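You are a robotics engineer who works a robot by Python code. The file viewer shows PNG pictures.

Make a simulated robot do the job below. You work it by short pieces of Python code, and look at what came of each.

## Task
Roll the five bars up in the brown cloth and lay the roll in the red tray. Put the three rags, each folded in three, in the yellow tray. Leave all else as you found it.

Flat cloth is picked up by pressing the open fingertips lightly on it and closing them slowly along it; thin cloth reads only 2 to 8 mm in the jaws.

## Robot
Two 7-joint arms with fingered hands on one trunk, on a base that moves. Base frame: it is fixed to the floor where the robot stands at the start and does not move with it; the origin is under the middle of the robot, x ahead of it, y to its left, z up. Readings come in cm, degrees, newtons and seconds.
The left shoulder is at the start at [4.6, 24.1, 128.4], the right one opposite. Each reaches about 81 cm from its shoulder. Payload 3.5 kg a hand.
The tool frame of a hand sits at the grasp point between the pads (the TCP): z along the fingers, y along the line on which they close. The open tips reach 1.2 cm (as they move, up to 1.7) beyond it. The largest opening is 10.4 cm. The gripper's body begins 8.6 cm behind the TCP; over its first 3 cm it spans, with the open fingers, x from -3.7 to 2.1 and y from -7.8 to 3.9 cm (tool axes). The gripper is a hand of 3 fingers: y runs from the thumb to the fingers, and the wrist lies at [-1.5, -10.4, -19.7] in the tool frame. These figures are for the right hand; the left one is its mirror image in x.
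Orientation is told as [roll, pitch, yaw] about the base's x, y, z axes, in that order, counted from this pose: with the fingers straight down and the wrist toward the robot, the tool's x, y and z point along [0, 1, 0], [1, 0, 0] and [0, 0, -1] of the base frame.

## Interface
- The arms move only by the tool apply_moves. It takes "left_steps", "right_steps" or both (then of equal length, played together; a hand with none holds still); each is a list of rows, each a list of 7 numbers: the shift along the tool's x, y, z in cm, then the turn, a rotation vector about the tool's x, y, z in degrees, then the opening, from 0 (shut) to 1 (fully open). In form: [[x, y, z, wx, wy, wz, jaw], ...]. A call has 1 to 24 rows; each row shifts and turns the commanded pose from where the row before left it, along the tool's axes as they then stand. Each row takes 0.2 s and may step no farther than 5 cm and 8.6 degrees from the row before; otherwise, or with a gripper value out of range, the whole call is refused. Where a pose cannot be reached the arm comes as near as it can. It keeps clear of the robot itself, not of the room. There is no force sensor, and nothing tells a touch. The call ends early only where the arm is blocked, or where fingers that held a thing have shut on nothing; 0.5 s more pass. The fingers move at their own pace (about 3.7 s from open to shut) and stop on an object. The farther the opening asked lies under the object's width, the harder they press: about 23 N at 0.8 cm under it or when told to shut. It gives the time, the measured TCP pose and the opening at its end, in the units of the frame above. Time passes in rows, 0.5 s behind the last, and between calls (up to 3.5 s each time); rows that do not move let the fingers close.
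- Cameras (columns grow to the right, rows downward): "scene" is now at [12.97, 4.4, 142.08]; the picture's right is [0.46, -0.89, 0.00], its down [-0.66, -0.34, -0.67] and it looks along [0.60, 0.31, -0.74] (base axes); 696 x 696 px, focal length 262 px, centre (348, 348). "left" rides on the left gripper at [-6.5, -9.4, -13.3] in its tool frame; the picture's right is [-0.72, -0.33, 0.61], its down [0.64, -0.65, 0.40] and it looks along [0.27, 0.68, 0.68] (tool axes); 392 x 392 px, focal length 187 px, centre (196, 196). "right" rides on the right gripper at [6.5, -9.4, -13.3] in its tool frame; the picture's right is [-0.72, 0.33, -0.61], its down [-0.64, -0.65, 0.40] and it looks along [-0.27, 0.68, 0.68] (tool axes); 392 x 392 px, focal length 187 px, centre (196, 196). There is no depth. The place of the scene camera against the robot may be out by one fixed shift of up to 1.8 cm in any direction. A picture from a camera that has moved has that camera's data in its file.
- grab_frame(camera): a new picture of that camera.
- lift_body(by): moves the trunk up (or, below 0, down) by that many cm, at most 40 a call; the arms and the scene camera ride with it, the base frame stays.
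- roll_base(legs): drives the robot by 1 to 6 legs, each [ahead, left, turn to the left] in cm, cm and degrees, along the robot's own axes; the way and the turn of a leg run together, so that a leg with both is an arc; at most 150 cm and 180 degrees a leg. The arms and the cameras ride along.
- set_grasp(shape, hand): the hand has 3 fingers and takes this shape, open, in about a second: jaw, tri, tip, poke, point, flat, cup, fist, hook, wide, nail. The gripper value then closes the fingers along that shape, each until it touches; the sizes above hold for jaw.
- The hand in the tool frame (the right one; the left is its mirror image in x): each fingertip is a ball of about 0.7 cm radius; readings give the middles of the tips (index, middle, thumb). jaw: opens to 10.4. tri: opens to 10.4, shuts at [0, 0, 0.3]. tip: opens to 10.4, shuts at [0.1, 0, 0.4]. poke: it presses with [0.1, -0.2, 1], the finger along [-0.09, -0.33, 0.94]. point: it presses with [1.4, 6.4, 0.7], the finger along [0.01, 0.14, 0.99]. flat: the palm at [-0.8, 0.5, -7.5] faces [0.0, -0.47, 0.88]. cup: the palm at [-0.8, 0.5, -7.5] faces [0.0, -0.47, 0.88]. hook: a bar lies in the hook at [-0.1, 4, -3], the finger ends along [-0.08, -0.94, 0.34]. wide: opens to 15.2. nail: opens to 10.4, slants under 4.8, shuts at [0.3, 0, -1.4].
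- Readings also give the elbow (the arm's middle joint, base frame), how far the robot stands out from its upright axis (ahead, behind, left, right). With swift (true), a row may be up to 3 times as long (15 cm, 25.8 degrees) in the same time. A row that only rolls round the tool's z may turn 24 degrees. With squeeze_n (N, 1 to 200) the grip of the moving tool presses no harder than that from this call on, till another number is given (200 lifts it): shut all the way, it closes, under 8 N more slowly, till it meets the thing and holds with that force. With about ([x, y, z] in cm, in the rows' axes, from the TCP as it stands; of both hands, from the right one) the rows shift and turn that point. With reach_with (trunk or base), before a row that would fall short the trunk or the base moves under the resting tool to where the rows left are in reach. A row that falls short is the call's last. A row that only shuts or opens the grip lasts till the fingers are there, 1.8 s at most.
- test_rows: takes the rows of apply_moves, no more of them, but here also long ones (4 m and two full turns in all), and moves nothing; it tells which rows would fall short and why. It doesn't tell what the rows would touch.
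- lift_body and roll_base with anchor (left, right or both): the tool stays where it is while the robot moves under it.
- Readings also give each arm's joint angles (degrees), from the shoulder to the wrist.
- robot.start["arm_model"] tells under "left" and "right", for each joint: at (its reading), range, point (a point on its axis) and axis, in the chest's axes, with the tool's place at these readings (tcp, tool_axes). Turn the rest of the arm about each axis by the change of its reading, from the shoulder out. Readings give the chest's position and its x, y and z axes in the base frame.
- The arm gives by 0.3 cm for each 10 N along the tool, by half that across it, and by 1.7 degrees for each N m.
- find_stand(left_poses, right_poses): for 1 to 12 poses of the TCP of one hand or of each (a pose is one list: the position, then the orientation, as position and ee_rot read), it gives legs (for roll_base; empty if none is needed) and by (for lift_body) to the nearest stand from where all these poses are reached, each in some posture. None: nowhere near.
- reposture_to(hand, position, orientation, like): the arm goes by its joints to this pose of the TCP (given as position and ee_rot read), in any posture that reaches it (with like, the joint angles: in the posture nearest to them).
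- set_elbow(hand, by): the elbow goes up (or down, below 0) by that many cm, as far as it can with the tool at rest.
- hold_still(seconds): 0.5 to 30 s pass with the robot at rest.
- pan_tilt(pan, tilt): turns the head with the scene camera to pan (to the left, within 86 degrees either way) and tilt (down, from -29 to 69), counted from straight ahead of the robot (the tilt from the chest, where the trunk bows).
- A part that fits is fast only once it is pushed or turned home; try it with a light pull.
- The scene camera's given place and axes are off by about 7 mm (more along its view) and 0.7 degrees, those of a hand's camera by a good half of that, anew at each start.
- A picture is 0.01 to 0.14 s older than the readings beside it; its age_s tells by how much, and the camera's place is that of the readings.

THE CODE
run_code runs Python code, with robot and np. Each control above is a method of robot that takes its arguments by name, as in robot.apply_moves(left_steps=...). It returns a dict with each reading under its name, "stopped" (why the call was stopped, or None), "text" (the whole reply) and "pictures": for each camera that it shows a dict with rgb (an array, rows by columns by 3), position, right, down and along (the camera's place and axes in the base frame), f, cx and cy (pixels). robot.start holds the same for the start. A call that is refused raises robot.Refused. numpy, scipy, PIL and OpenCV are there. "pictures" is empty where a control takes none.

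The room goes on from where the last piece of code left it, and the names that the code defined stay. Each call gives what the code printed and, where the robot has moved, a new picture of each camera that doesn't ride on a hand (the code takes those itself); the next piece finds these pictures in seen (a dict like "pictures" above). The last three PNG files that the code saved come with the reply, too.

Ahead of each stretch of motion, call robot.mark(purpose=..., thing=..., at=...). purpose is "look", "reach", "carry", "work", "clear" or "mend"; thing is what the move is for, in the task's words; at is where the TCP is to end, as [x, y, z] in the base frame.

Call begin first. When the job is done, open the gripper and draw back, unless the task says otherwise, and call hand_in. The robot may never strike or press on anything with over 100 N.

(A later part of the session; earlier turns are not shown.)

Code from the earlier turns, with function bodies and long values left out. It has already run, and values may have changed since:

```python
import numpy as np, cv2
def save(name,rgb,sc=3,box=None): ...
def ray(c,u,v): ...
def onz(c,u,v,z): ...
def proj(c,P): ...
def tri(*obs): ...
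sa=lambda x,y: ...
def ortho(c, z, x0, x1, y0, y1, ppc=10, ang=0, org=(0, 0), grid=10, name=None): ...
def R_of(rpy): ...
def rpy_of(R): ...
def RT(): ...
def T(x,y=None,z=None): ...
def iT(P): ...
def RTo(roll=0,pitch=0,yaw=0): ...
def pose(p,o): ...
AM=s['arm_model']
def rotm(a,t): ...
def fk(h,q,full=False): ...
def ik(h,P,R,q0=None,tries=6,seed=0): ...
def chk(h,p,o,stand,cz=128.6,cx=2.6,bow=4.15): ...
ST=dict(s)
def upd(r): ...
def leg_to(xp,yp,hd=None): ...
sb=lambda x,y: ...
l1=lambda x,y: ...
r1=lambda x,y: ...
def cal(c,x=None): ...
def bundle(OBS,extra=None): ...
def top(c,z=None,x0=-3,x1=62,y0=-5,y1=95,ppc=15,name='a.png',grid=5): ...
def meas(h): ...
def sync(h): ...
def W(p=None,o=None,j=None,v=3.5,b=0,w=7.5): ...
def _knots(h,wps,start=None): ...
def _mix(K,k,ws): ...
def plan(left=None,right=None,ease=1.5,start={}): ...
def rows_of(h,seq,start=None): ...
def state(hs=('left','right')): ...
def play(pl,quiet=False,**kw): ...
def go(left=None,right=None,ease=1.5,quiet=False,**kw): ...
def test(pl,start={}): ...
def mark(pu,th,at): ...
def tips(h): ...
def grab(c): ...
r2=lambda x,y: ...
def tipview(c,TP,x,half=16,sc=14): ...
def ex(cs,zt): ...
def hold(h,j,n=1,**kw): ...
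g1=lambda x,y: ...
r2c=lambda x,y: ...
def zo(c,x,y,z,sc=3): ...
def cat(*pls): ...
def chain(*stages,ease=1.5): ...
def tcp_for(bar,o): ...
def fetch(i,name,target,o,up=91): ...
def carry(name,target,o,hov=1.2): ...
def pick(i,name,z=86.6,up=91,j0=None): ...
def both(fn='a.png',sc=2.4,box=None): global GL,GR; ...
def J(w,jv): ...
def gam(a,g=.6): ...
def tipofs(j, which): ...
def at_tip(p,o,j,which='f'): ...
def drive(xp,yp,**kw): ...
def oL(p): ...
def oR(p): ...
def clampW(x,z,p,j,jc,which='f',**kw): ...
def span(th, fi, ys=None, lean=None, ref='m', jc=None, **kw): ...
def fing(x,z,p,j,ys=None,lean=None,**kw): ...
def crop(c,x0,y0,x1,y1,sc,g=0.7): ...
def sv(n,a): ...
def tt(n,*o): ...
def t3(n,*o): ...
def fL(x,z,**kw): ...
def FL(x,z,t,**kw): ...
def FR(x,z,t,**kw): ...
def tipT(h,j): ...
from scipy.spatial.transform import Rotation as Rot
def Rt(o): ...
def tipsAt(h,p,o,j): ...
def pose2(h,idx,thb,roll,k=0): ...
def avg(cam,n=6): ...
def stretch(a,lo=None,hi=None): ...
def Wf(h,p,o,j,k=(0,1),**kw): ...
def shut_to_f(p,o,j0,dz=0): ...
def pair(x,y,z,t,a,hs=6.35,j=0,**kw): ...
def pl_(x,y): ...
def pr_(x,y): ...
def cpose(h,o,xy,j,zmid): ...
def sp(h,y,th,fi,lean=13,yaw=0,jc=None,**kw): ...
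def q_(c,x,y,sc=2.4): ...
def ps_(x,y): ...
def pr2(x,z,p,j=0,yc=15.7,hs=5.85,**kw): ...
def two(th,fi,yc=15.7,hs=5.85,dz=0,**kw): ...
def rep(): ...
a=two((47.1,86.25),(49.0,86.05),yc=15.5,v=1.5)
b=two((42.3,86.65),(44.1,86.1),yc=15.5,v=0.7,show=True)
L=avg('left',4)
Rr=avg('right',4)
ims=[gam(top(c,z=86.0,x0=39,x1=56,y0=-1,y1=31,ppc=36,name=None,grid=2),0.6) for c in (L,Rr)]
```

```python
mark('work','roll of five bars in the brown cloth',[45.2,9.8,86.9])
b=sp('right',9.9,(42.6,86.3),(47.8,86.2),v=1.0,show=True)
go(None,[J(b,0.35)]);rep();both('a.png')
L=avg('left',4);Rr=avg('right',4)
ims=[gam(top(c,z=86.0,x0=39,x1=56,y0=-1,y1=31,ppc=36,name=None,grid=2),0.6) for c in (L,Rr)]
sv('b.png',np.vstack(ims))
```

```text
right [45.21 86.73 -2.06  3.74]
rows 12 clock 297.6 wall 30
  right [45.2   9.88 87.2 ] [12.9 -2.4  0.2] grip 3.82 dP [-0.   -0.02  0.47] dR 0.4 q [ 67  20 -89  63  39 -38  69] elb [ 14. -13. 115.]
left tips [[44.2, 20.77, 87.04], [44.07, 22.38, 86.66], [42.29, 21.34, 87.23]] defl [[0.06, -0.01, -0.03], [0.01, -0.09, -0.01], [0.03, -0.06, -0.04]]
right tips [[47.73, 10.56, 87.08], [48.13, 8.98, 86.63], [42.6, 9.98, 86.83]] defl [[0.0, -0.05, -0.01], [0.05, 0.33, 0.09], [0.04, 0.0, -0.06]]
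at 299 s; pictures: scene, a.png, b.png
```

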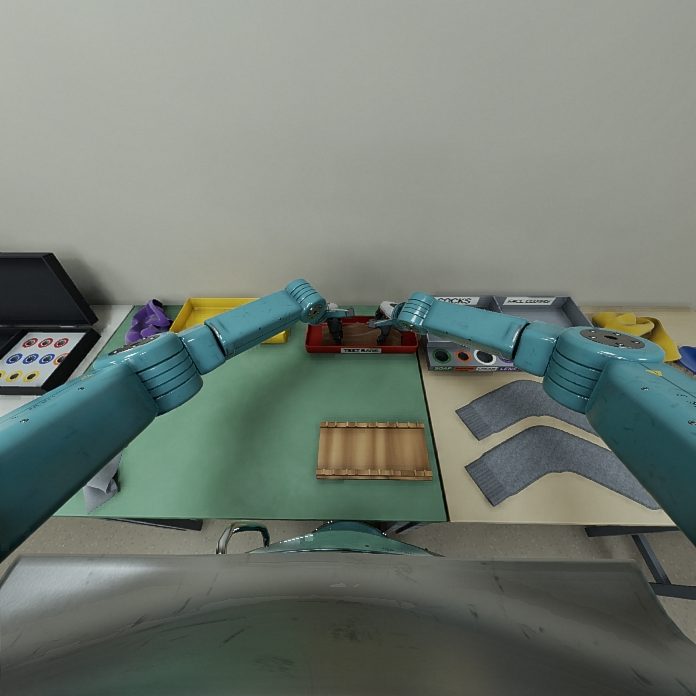

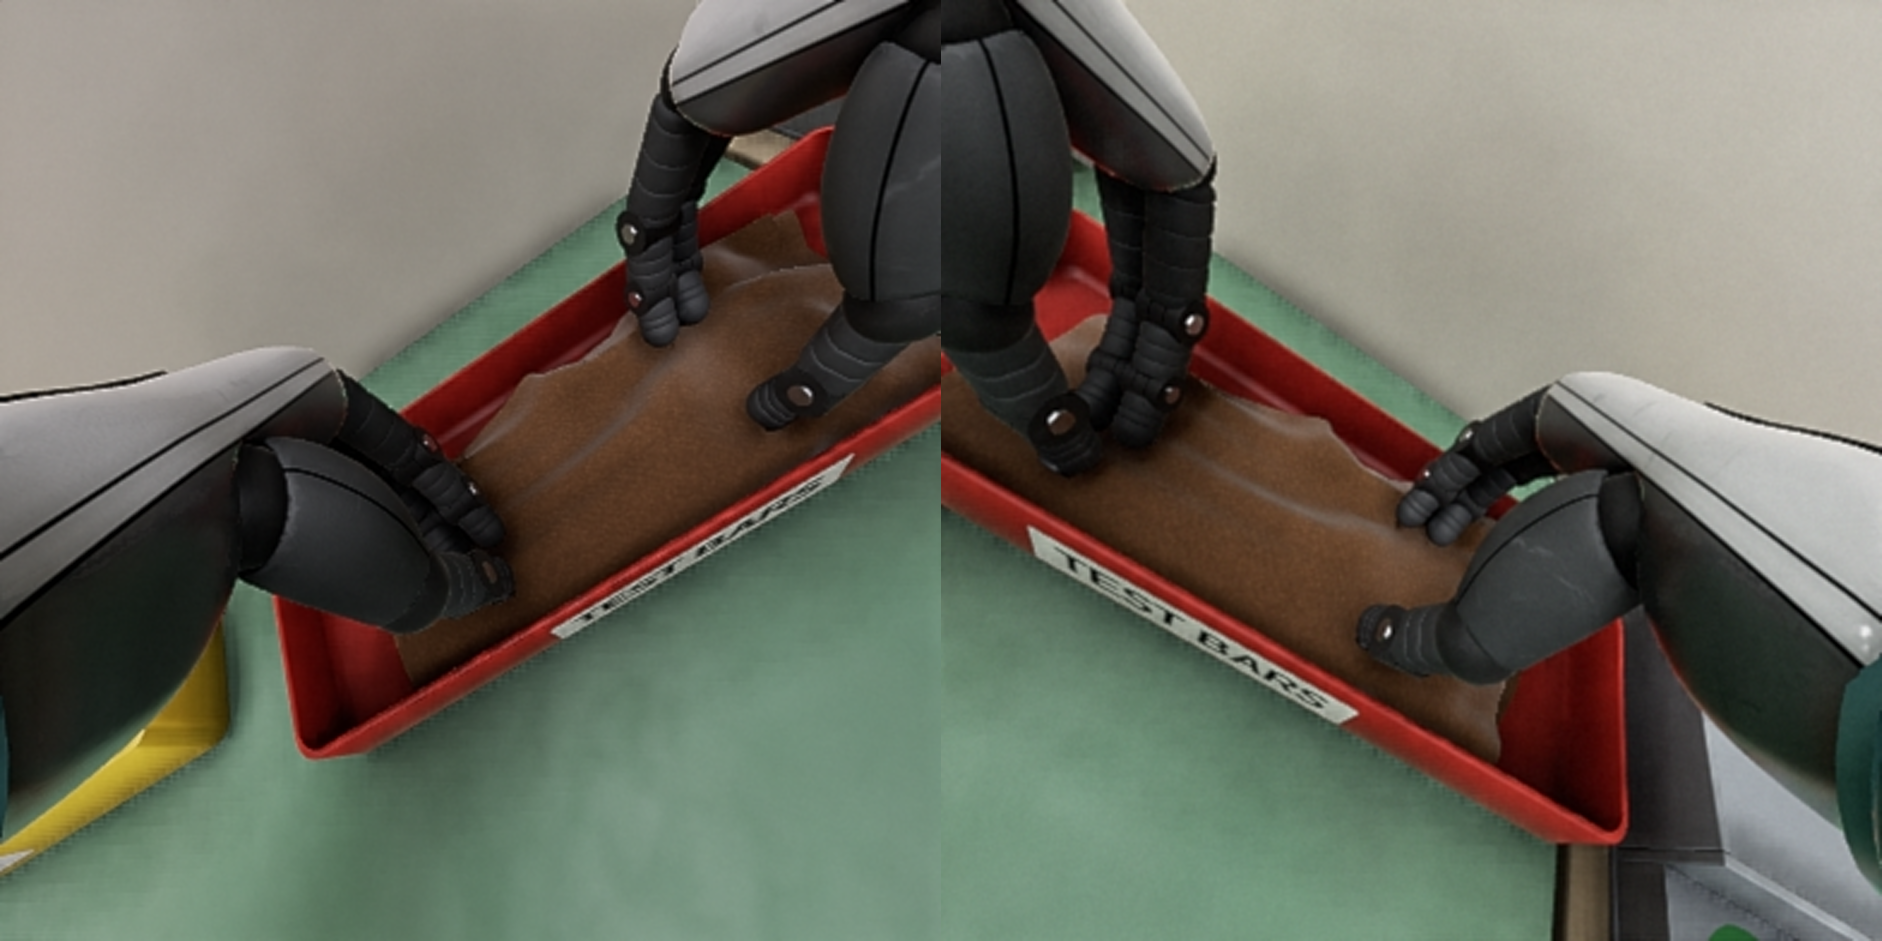

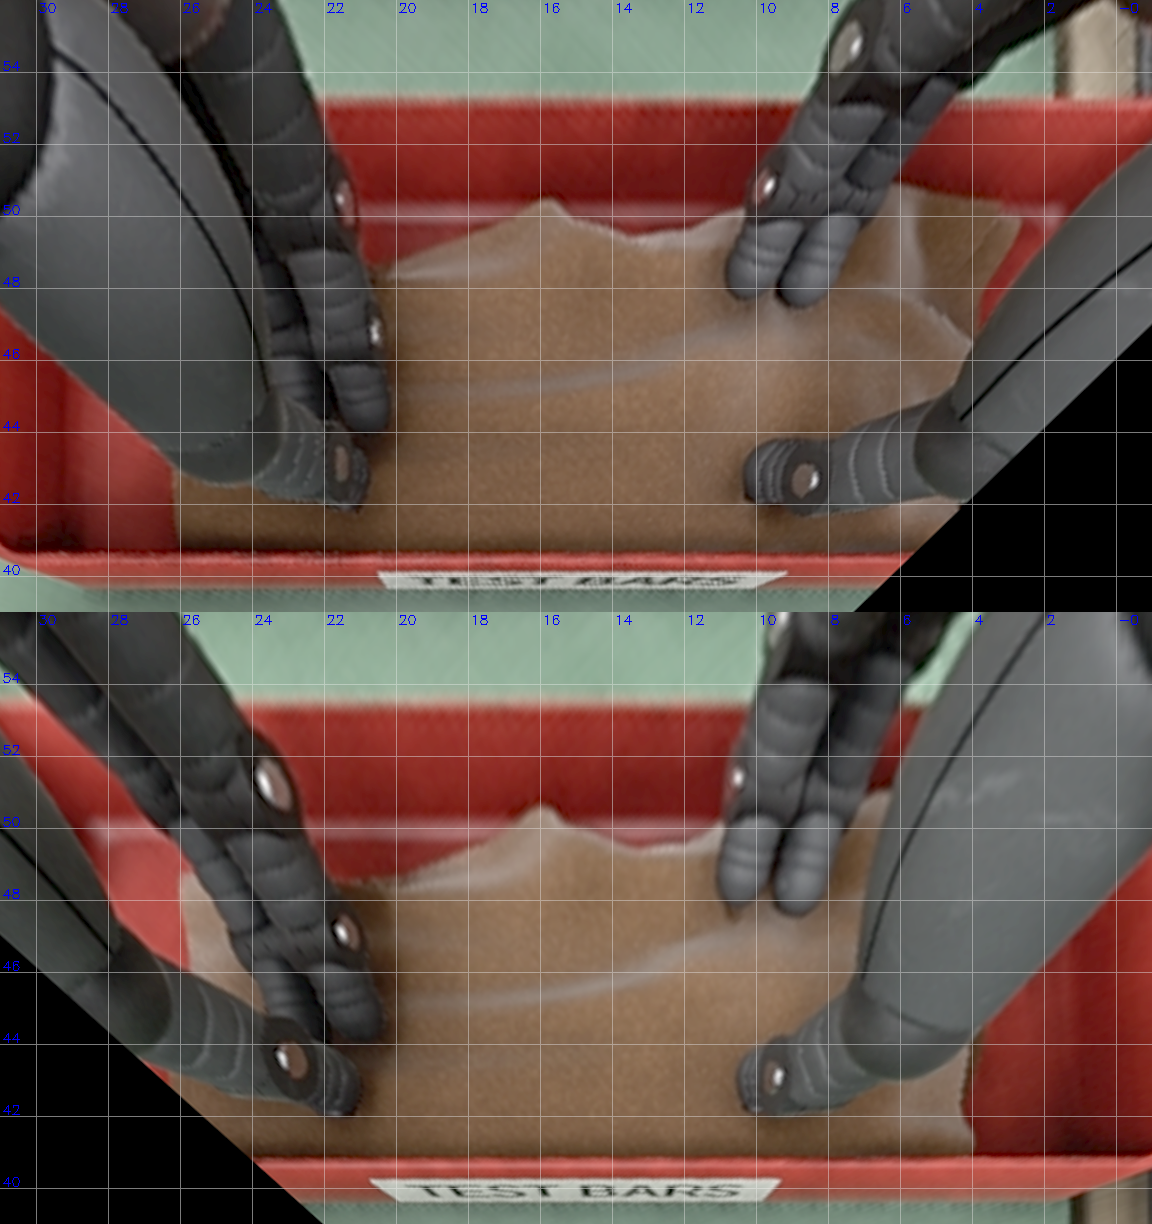

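```python
mark('clear','roll of five bars in the brown cloth',[46,15.7,93])
go([W([43.5,21.4,89],[-13,6,0],1.0,v=1.5,b=1),W([45.5,22,93.5],[-13,0,0],3.8,v=2.5)],[W([45.2,9.9,89],[13,-2,0],3.8,v=1.5,b=1),W([45.5,9.9,93.5],[13,0,0],3.8,v=2.5)])
L=avg('left',4);Rr=avg('right',4)
ims=[gam(top(c,z=86.0,x0=39,x1=54,y0=-1,y1=31,ppc=40,name=None,grid=2),0.6) for c in (L,Rr)]
sv('b.png',np.vstack(ims));both('a.png')
```

```text
rows 8 clock 300.8 wall 7
  left [45.5  22.03 93.73] [-12.8   0.3  -0.1] grip 3.35 dP [-0.    0.03  0.23] dR 0.4 q [ 68  12 -75  63  39 -54  61] elb [ 15.  47. 116.]
  right [45.52  9.83 93.72] [12.9 -0.1 -0. ] grip 3.78 dP [ 0.02 -0.07  0.22] dR 0.1 q [ 75  23 -89  70  48 -47  66] elb [ 15. -15. 119.]
at 301 s; pictures: scene, b.png, a.png
```

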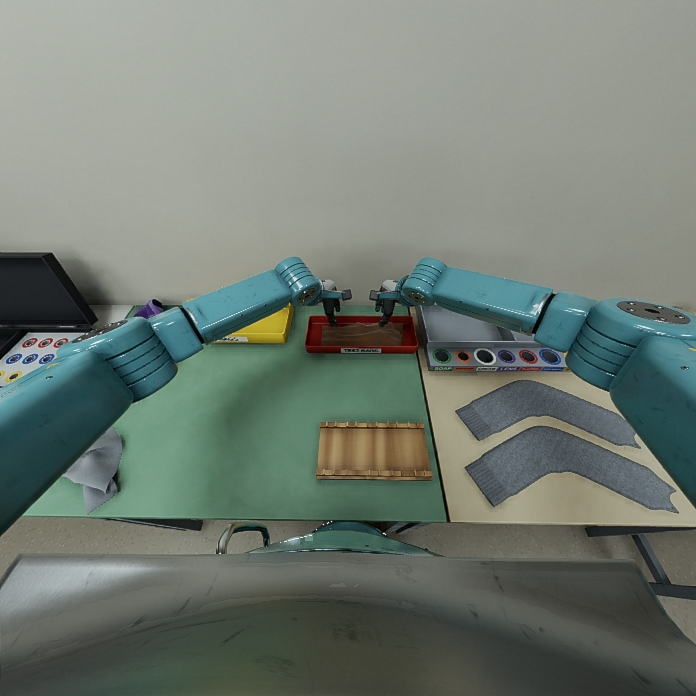

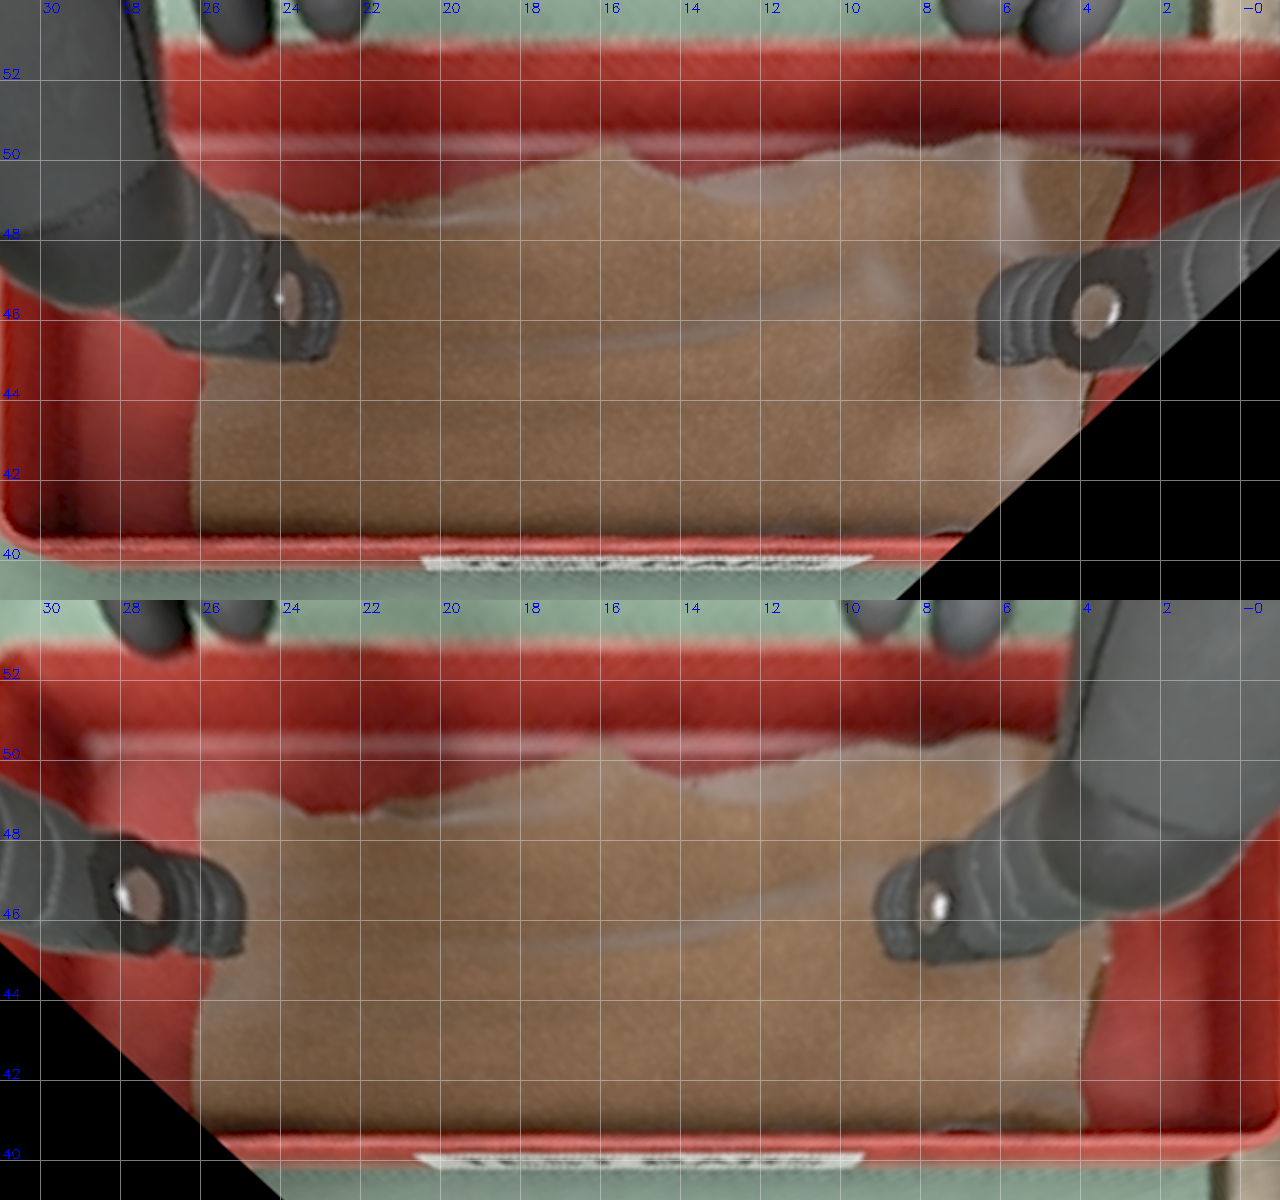

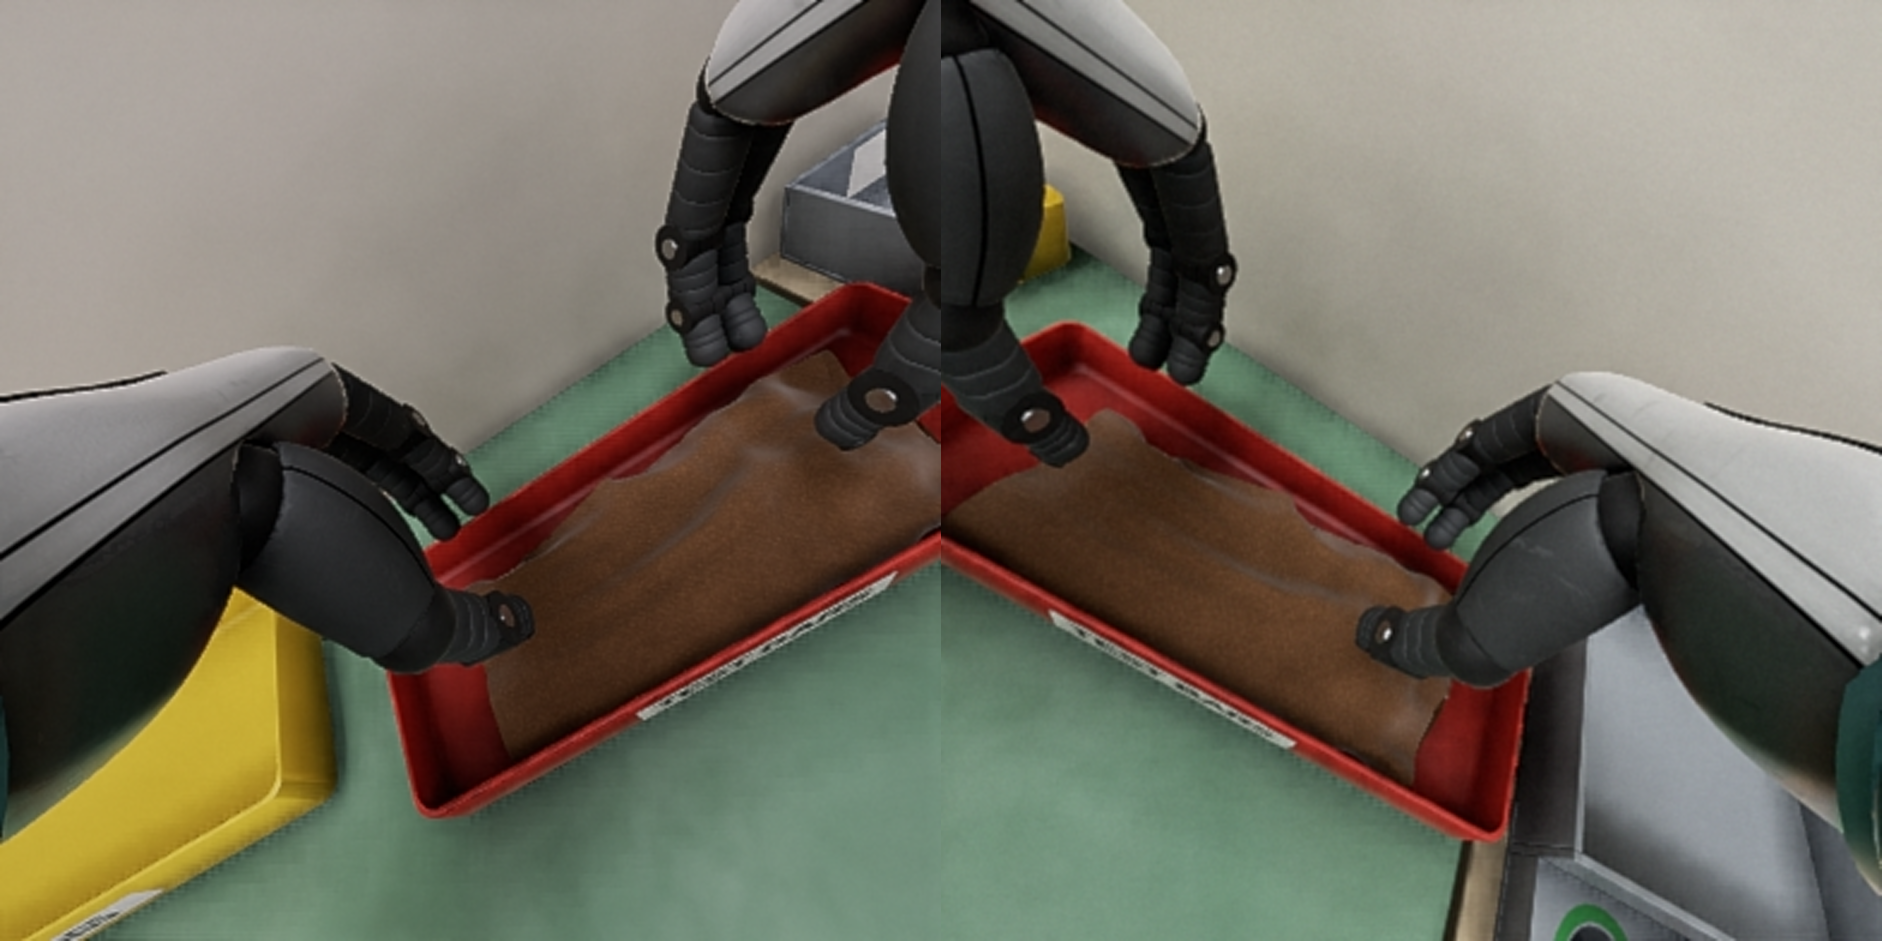

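```python
print(ST['robot x, y, heading'], iT([*ST['robot x, y, heading'][:2],0]))
print({k:v for k,v in ST.items() if 'chest' in k})
```

```text
[34.28, 13.61, 17.6] [-16.86229384  18.56425454   0.        ]
{'chest position': [36.61, 14.56, 128.75], 'chest axes': [[0.9511, 0.3006, -0.0714], [-0.3014, 0.9535, 0.0], [0.0681, 0.0215, 0.9974]]}
at 301 s; pictures: none, as the robot has not moved
```

```python
def reach(h,p,o,stand=(-16.86,18.56),cz=128.75,cx=2.6,bow=4.1):
    Rc=Rot.from_euler('y',bow,degrees=True).as_matrix()
    P=Rc.T@(np.array(p,float)-np.array([stand[0]+cx,stand[1],cz]));R=Rc.T@Rt(o)
    return ik(h,P,R)
def camAt(h,p,o):
    s=1 if h=='right' else -1; R=Rt(o)
    return dict(position=np.array(p)+R@[6.5*s,-9.4,-13.3],right=R@[-0.72,0.33*s,-0.61*s],down=R@[-0.64*s,-0.65,0.40],along=R@[-0.27*s,0.68,0.68])
def uv(c,P):
    d=np.array(P)-c['position'];a=d@c['along'];return np.array([196+187*d@c['right']/a,196+187*d@c['down']/a]),a
tg=np.array([44.5,26,85.6]);res=[]
rng=np.random.default_rng(0)
for i in range(60000):
    p=[rng.uniform(36,54),rng.uniform(26,48),rng.uniform(90,96)];o=[rng.uniform(-45,45),rng.uniform(-60,0),rng.uniform(-100,0)]
    c=camAt('left',p,o);(u,v),a=uv(c,tg)
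    if a<5 or not(120<u<365 and 190<v<365) or c['position'][2]<93: continue
    if u<240 and v<290: continue
    R=Rt(o);w=np.array(p)+R@[1.5,-10.4,-19.7]
    if np.linalg.norm(w-[-12.4,42.7,128.4])>57.5: continue
    d=c['position']-tg;ang=np.degrees(np.arccos(d[1]/np.linalg.norm(d)))
    res.append((ang,p,o,c['position'],u,v))
res.sort(key=lambda r:r[0])
for r in res[:12]:
    e,q=reach('left',r[1],r[2]);print(round(r[0]),np.round(r[1],1),np.round(r[2]),r[3].round(1),round(r[4]),round(r[5]),'%.2f'%e,q.round())
```

```text
30 [40.4 46.5 95.9] [ 22. -29. -95.] [ 30.6  60.5 100. ] 241 206 0.00 [  55.   29.  -21.   31.  104.  -89. -119.]
31 [38.9 45.3 94.8] [ 25. -43. -91.] [27.6 58.7 95.1] 262 220 0.00 [  45.   26.   -4.   33.  106.  -90. -121.]
31 [39.4 47.2 95. ] [ 21. -46. -83.] [27.  59.6 95.3] 272 211 0.00 [  44.   26.    1.   33.  105.  -88. -118.]
31 [42.2 44.1 94.7] [ 27. -46. -83.] [28.9 55.5 94.1] 289 200 0.00 [  42.   21.    5.   37.  101.  -81. -120.]
31 [41.8 43.9 94.8] [ 28. -43. -86.] [28.9 55.8 94.8] 280 202 0.00 [  42.   22.    1.   40.  102.  -81. -119.]
32 [41.9 42.9 95.5] [ 39. -33. -95.] [29.6 55.3 95.8] 271 192 0.00 [  38.   28.  -11.   53.  108.  -72. -122.]
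32 [45.2 42.9 95.2] [ 19. -45. -74.] [31.1 53.3 95.9] 305 192 0.00 [  47.   19.    5.   33.   97.  -76. -114.]
32 [43.  41.  95.2] [ 32. -25. -98.] [32.2 54.5 98.3] 253 196 0.00 [  48.   26.  -20.   45.  102.  -76. -120.]
32 [38.3 47.5 94.7] [ 33. -32. -92.] [26.  59.9 96.2] 251 194 0.00 [  33.   32.   -6.   57.  106.  -77. -117.]
32 [36.2 46.8 92.9] [ 21. -45. -86.] [24.5 59.9 93.4] 248 220 0.00 [  37.   28.   -2.   39.  109.  -89. -118.]
32 [40.8 42.5 95.5] [ 32. -40. -93.] [28.7 55.3 95.5] 274 211 0.00 [  39.   24.   -3.   48.  104.  -80. -119.]
33 [44.5 38.6 93.5] [ 26. -36. -86.] [32.  50.8 95.3] 270 198 0.00 [  48.   18.   -6.   36.   97.  -74. -118.]
at 301 s; pictures: none, as the robot has not moved
```

```python
mark('reach','rags',[45.5,50,93.7])
drive(-17,52.5)
Rr=avg('right',10);L=avg('left',3);S=avg('scene',8)
print(iT(Rr['position']))
both('a.png')
u,v=proj(cal(Rr),T([45,26,85.5]));print(u,v)
u=int(u);v=int(v)
sv('b.png',crop(Rr,max(u-60,0),max(v-60,0),min(u+60,392),min(v+60,392),10,0.5))
```

```text
base [-17.2  51.8   0. ] 17.1 None [69.0, 24.0, 35.0, 40.0]
  left [45.46 54.7  93.71] [-13.    0.   -0.4] grip 3.35 dP [0. 0. 0.] dR 0.0 q [ 68  13 -75  64  39 -54  61] elb [ 15.  80. 116.]
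  right [45.4  42.53 93.71] [12.9 -0.1 -0.3] grip 3.78 dP [0. 0. 0.] dR 0.0 q [ 75  23 -89  70  48 -47  66] elb [ 15.  18. 119.]
[ 36.02103292  46.04111302 108.15      ]
272.2297080199688 326.7755433298064
at 303 s; pictures: scene, a.png, b.png
```

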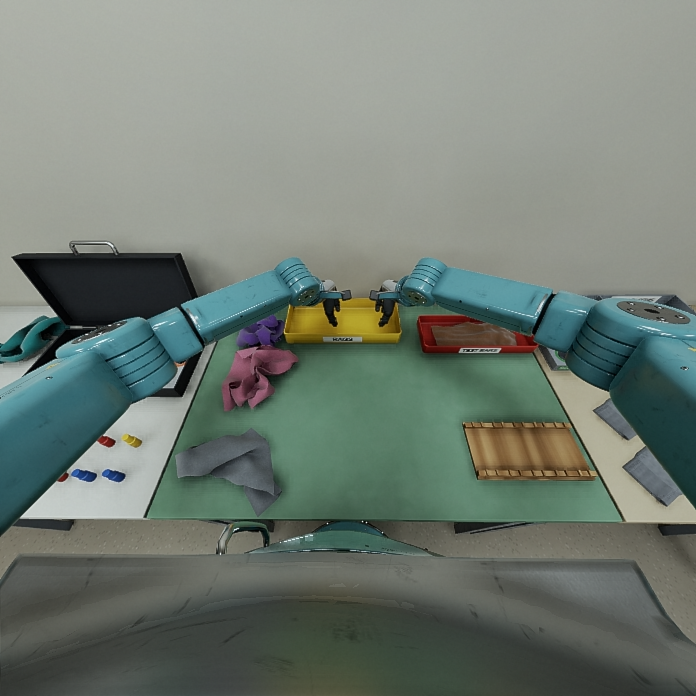

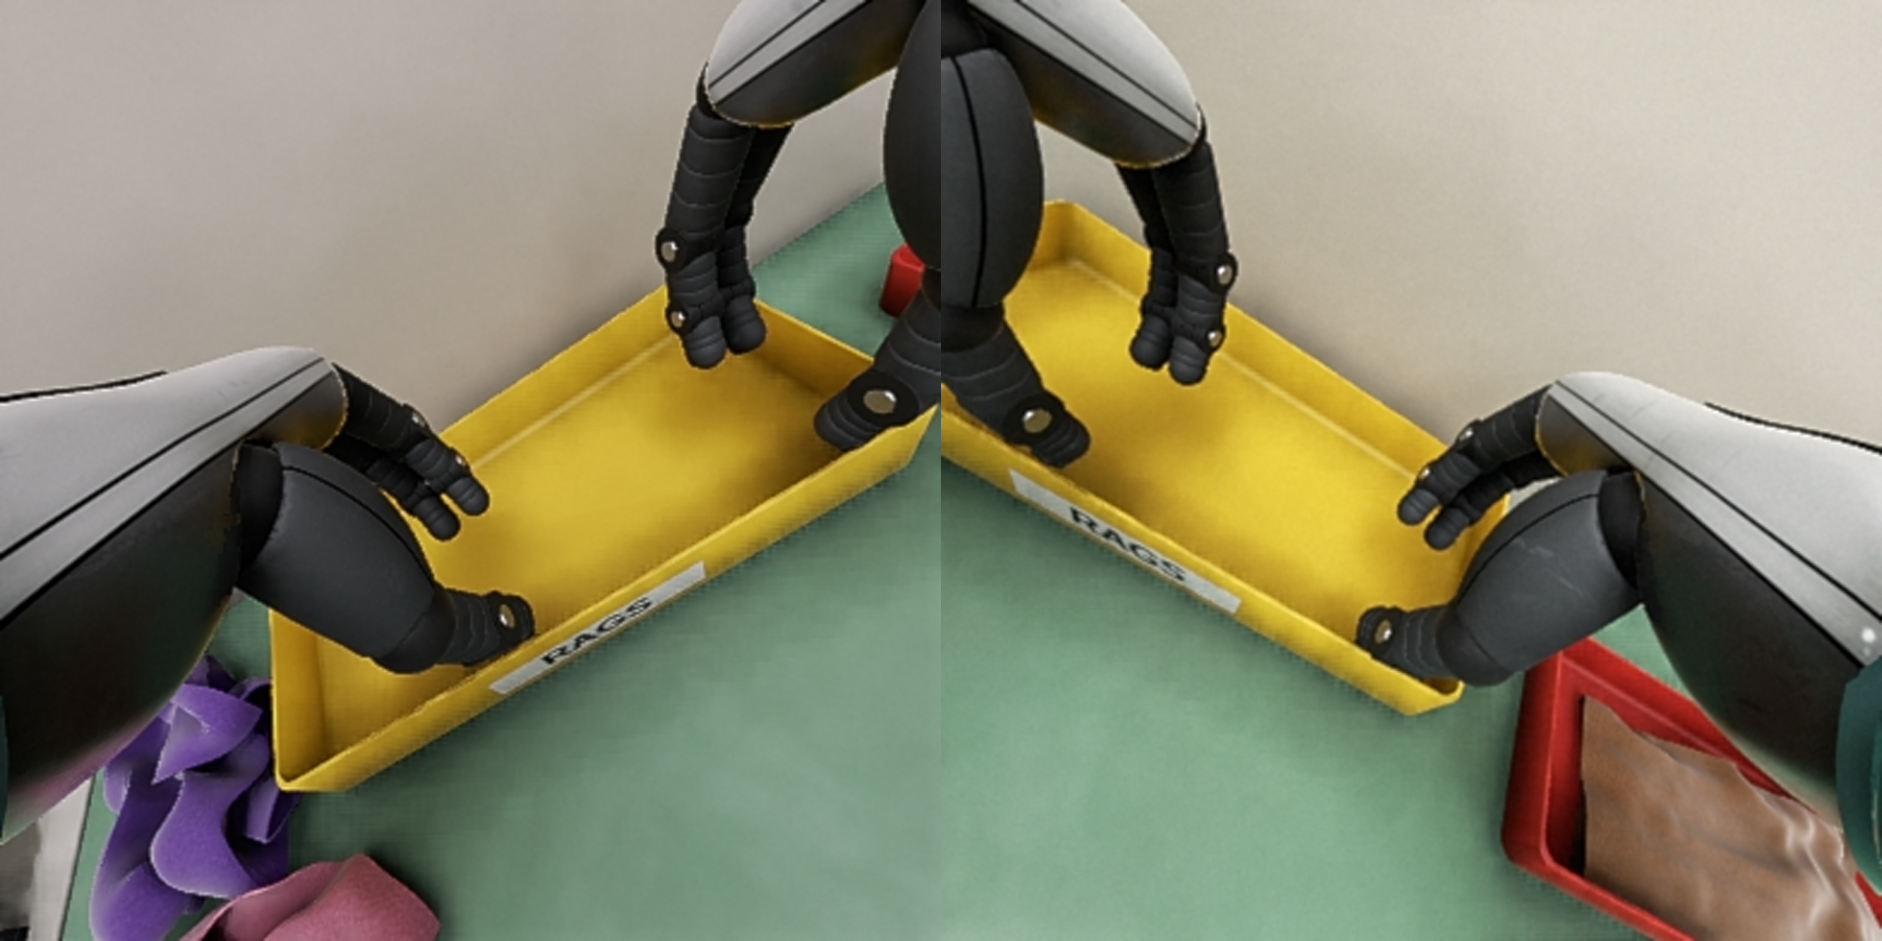

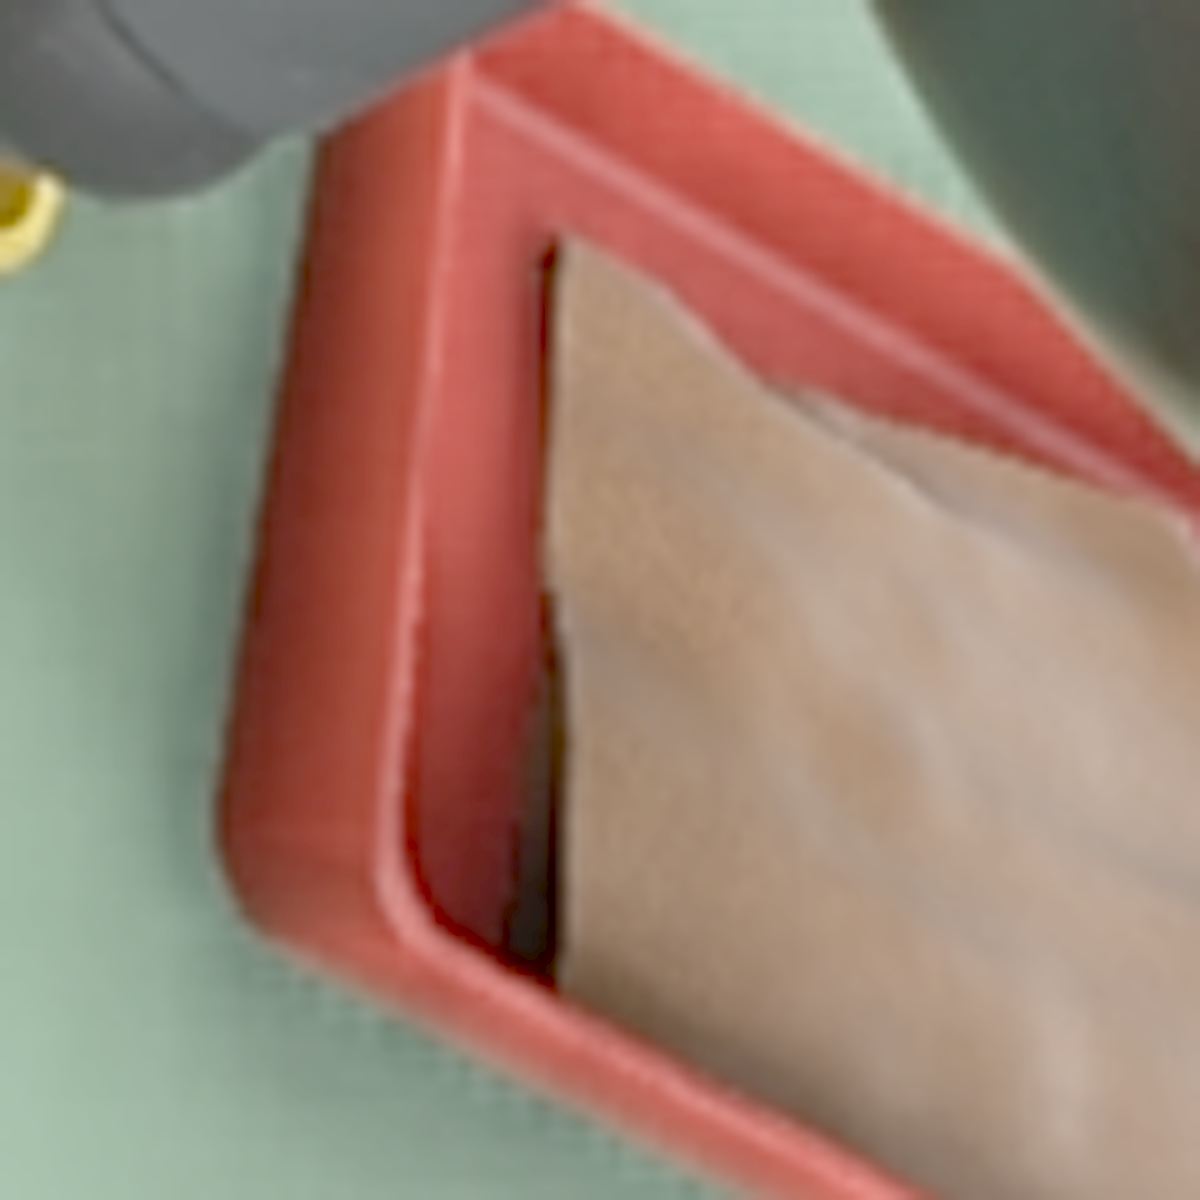

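```python
S=avg('scene',12)
sv('a.png',gam(top(S,z=84.5,x0=-2,x1=62,y0=55,y1=95,ppc=20,name=None,grid=5),0.7))
sv('b.png',crop(S,160,300,310,525,6,0.7))
```

```text
at 303 s; pictures: a.png, b.png
```

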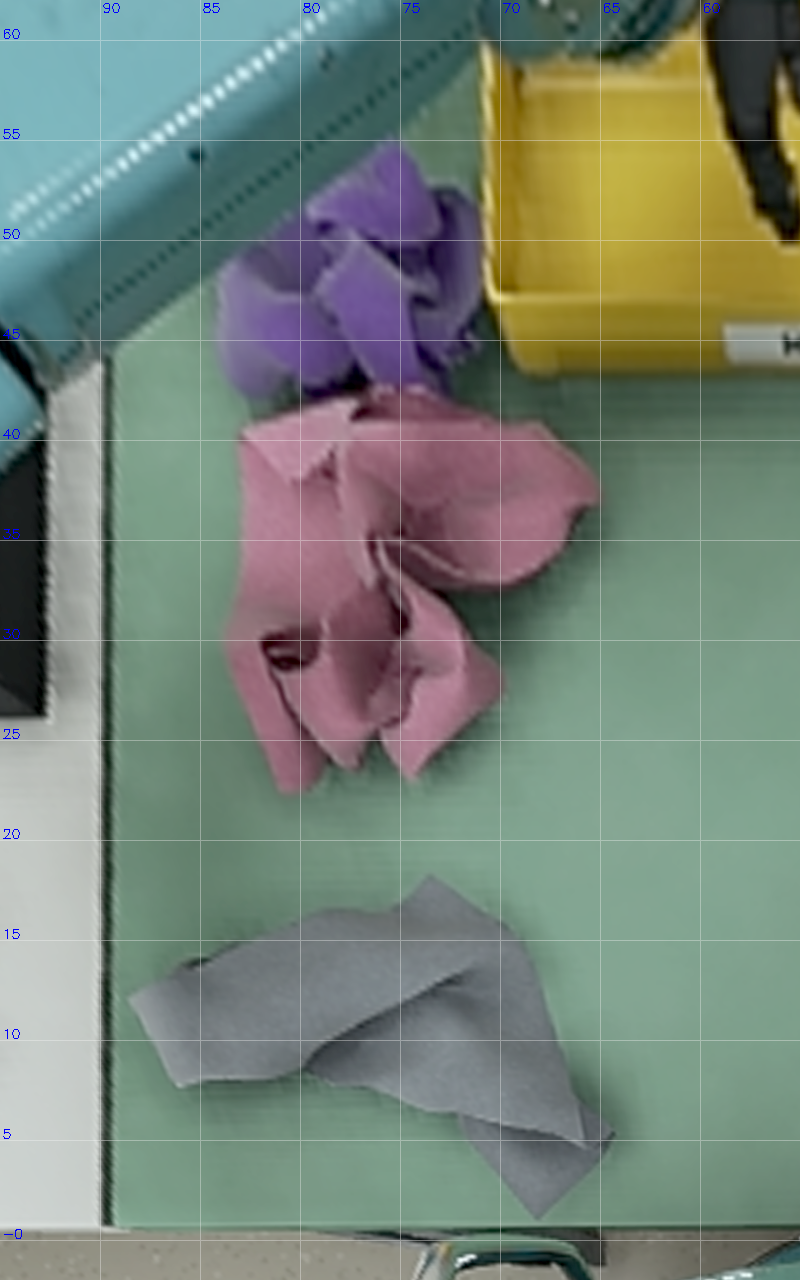

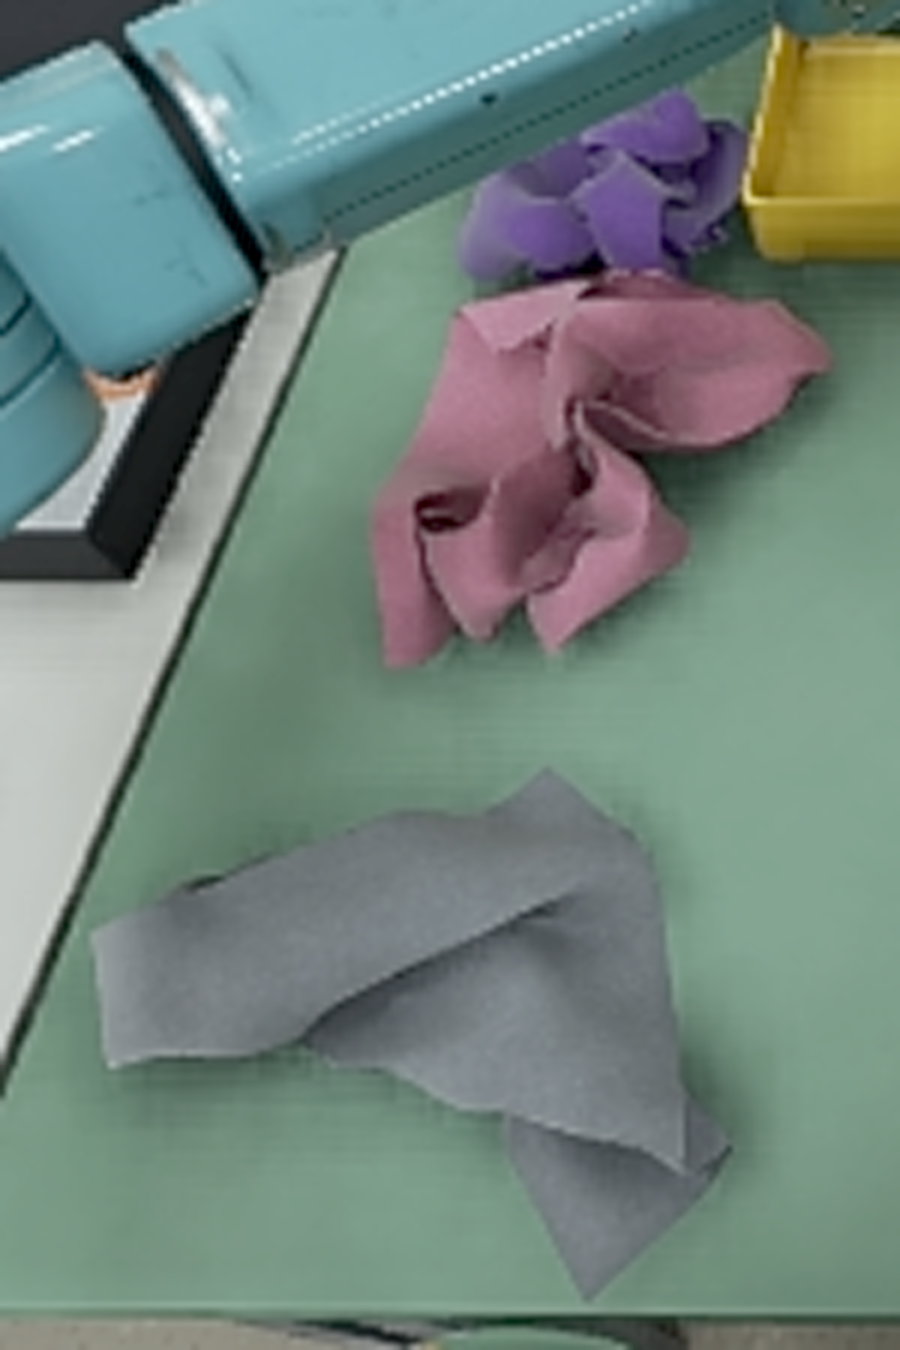

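```python
stand=(-17.2,51.8)
tg=np.array([43.5,25.5,85.4]);res=[]
for i in range(80000):
    p=[rng.uniform(36,54),rng.uniform(24,42),rng.uniform(89.5,95)];o=[rng.uniform(-65,0),rng.uniform(-40,20),rng.uniform(-70,10)]
    c=camAt('right',p,o);(u,v),a=uv(c,tg)
    if a<5 or not(25<u<365 and 200<v<375) or c['position'][2]<92.5: continue
    if u>160 and v<305: continue
    R=Rt(o);w=np.array(p)+R@[-1.5,-10.4,-19.7]
    if np.linalg.norm(w-[-12.8,27.7,128.4])>58: continue
    d=c['position']-tg;el=np.degrees(np.arctan2(d[2],d[1]));az=np.degrees(np.arctan2(-d[0],d[1]))
    if el<22: continue
    res.append((el+0.6*az,p,o,c['position'],u,v,el,az))
res.sort(key=lambda r:r[0])
for r in res[:14]:
    e,q=reach('right',r[1],r[2],stand);print(round(r[6]),round(r[7]),np.round(r[1],1),np.round(r[2]),r[3].round(1),round(r[4]),round(r[5]),'%.2f'%e,q.round())
print(AM['right']['range'],AM['left']['range'])
```

```text
23 2 [52.9 36.8 91.4] [ -6. -35. -25.] [42.8 50.3 96.2] 244 371 0.00 [ 60.  -6. -70.  26. -27. -60.  99.]
23 3 [51.  35.7 93.2] [-24. -34. -18.] [42.  50.5 95.8] 181 358 0.00 [ 61.  -8. -73.  28. -24. -70.  84.]
25 0 [51.2 26.2 90.7] [-26. -34. -22.] [43.5 41.8 92.9] 164 358 0.00 [ 59.  -1. -66.  26. -30. -65.  86.]
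23 3 [46.3 27.3 91.3] [-20. -38. -39.] [42.5 44.2 93.4] 158 293 0.00 [ 56.  -4. -64.  30. -32. -84.  93.]
23 3 [51.9 37.  90.3] [-13. -28. -19.] [42.2 50.3 96. ] 228 358 0.00 [ 62.  -6. -72.  28. -16. -60.  86.]
24 2 [52.6 34.4 91.1] [ -2. -38. -30.] [42.7 48.2 95.5] 245 365 0.00 [ 57.  -3. -67.  31. -34. -62. 103.]
25 1 [50.7 33.1 93.9] [-18. -39. -28.] [43.3 48.8 96.2] 180 355 0.00 [ 60.  -7. -70.  26. -29. -74.  93.]
22 5 [52.1 40.6 90.8] [ -2. -34. -23.] [41.  52.9 96.5] 266 362 0.00 [ 58.  -5. -71.  34. -26. -60.  99.]
23 3 [51.2 38.6 93. ] [ -2. -39. -33.] [41.9 52.9 97.2] 235 346 0.00 [ 58.  -8. -70.  31. -31. -70. 103.]
23 5 [45.  28.9 92. ] [-21. -39. -41.] [41.8 46.  93.9] 152 281 0.00 [ 54.  -6. -59.  32. -38. -89.  91.]
22 5 [50.  35.  91.1] [-15. -33. -25.] [41.4 49.6 95.4] 207 333 0.00 [ 58.  -3. -69.  36. -24. -71.  89.]
23 5 [45.3 34.2 93.6] [-23. -35. -37.] [41.3 51.1 96. ] 159 282 0.00 [ 60. -11. -69.  27. -24. -90.  89.]
23 4 [43.6 28.2 91.1] [-24. -33. -44.] [42.2 45.5 93.9] 151 257 0.00 [ 58.  -7. -63.  27. -25. -91.  89.]
22 6 [45.  33.8 93.7] [-27. -34. -33.] [40.9 50.7 95.7] 151 280 0.00 [ 59. -10. -68.  29. -25. -90.  85.]
[[-66.0, 170.0], [-23.0, 147.0], [-147.0, 147.0], [2.0, 144.0], [-164.0, 164.0], [-115.0, 115.0], [-172.0, 172.0]] [[-66.0, 170.0], [-23.0, 147.0], [-147.0, 147.0], [2.0, 144.0], [-164.0, 164.0], [-115.0, 115.0], [-172.0, 172.0]]
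at 303 s; pictures: none, as the robot has not moved
```

```python
pl=plan([W([38,68,97],[-8,0,-25],4,v=4,b=6),W([13,86,97],[0,0,-75],4,v=4)],[W([46,38,94],[3,-12,-10],3.8,v=4,b=3),W([47.5,29,91.5],[-15,-35,-34],3.8,v=4)])
test(pl)
c=camAt('right',[47.5,29,91.5],[-15,-35,-34]);print(c['position'],uv(c,tg))
```

```text
14 rows: every row is in reach
left fingertips at the last pose, as now bent (base frame): [[43.6, 84.3, 96.6], [45.1, 85.3, 96.6], [41.4, 89.1, 96.7]]
right fingertips at the last pose, as now bent (base frame): [[95.2, 42.5, 92.5], [94.4, 40.9, 92.9], [90.7, 43.2, 89.7]]
[41.24329696 44.9456164  95.25379606] (array([172.47929932, 305.63429746]), np.float64(18.774630399584275))
at 303 s; pictures: scene
```

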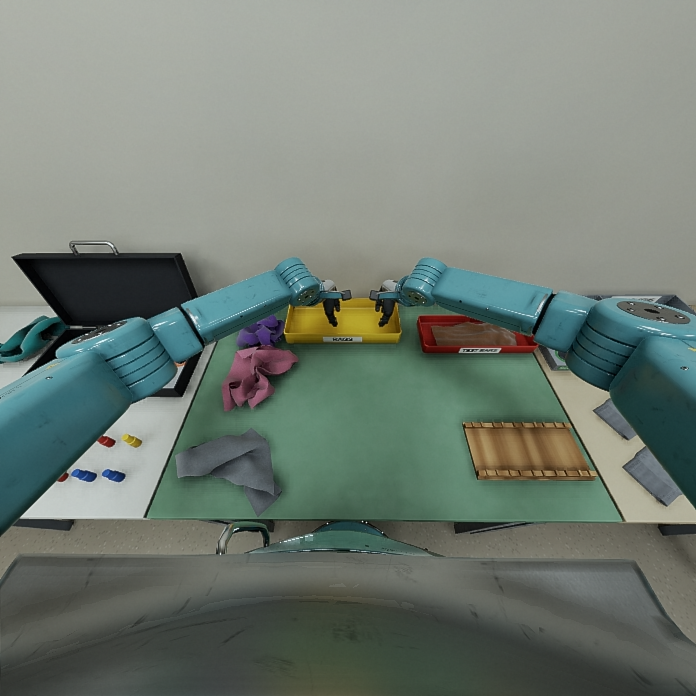

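```python
mark('reach','grey rag (the right hand checks the roll)',[13,86,97])
go([W([38,68,97],[-8,0,-25],4,v=4,b=6),W([13,86,97],[0,0,-75],4,v=4)],[W([46,38,94],[3,-12,-10],3.8,v=4,b=3),W([47.5,29,90.9],[-15,-35,-34],3.8,v=4)])
Rr=avg('right',25);L=avg('left',8)
both('a.png')
u,v=proj(cal(Rr),T([44.5,25.5,85.5]));u=int(u);v=int(v)
sv('b.png',crop(Rr,max(u-70,0),max(v-70,0),min(u+70,392),min(v+70,392),9,0.45))
sv('c.png',gam(top(L,z=84.5,x0=-2,x1=24,y0=60,y1=94,ppc=35,name=None,grid=2),0.7))
```

```text
rows 14 clock 306.5 wall 1
  left [13.02 85.98 97.05] [  0.1  -0.1 -74.9] grip 3.74 dP [ 0.02 -0.02  0.05] dR 0.2 q [ 53  94 -76 120 116 -44 -69] elb [-12. 106. 129.]
  right [47.43 29.02 90.88] [-15.  -35.  -33.9] grip 3.78 dP [-0.07  0.02 -0.02] dR 0.1 q [ 66   6 -98  46   1 -84 103] elb [ 14.  27. 114.]
at 307 s; pictures: scene, a.png, b.png, c.png
```

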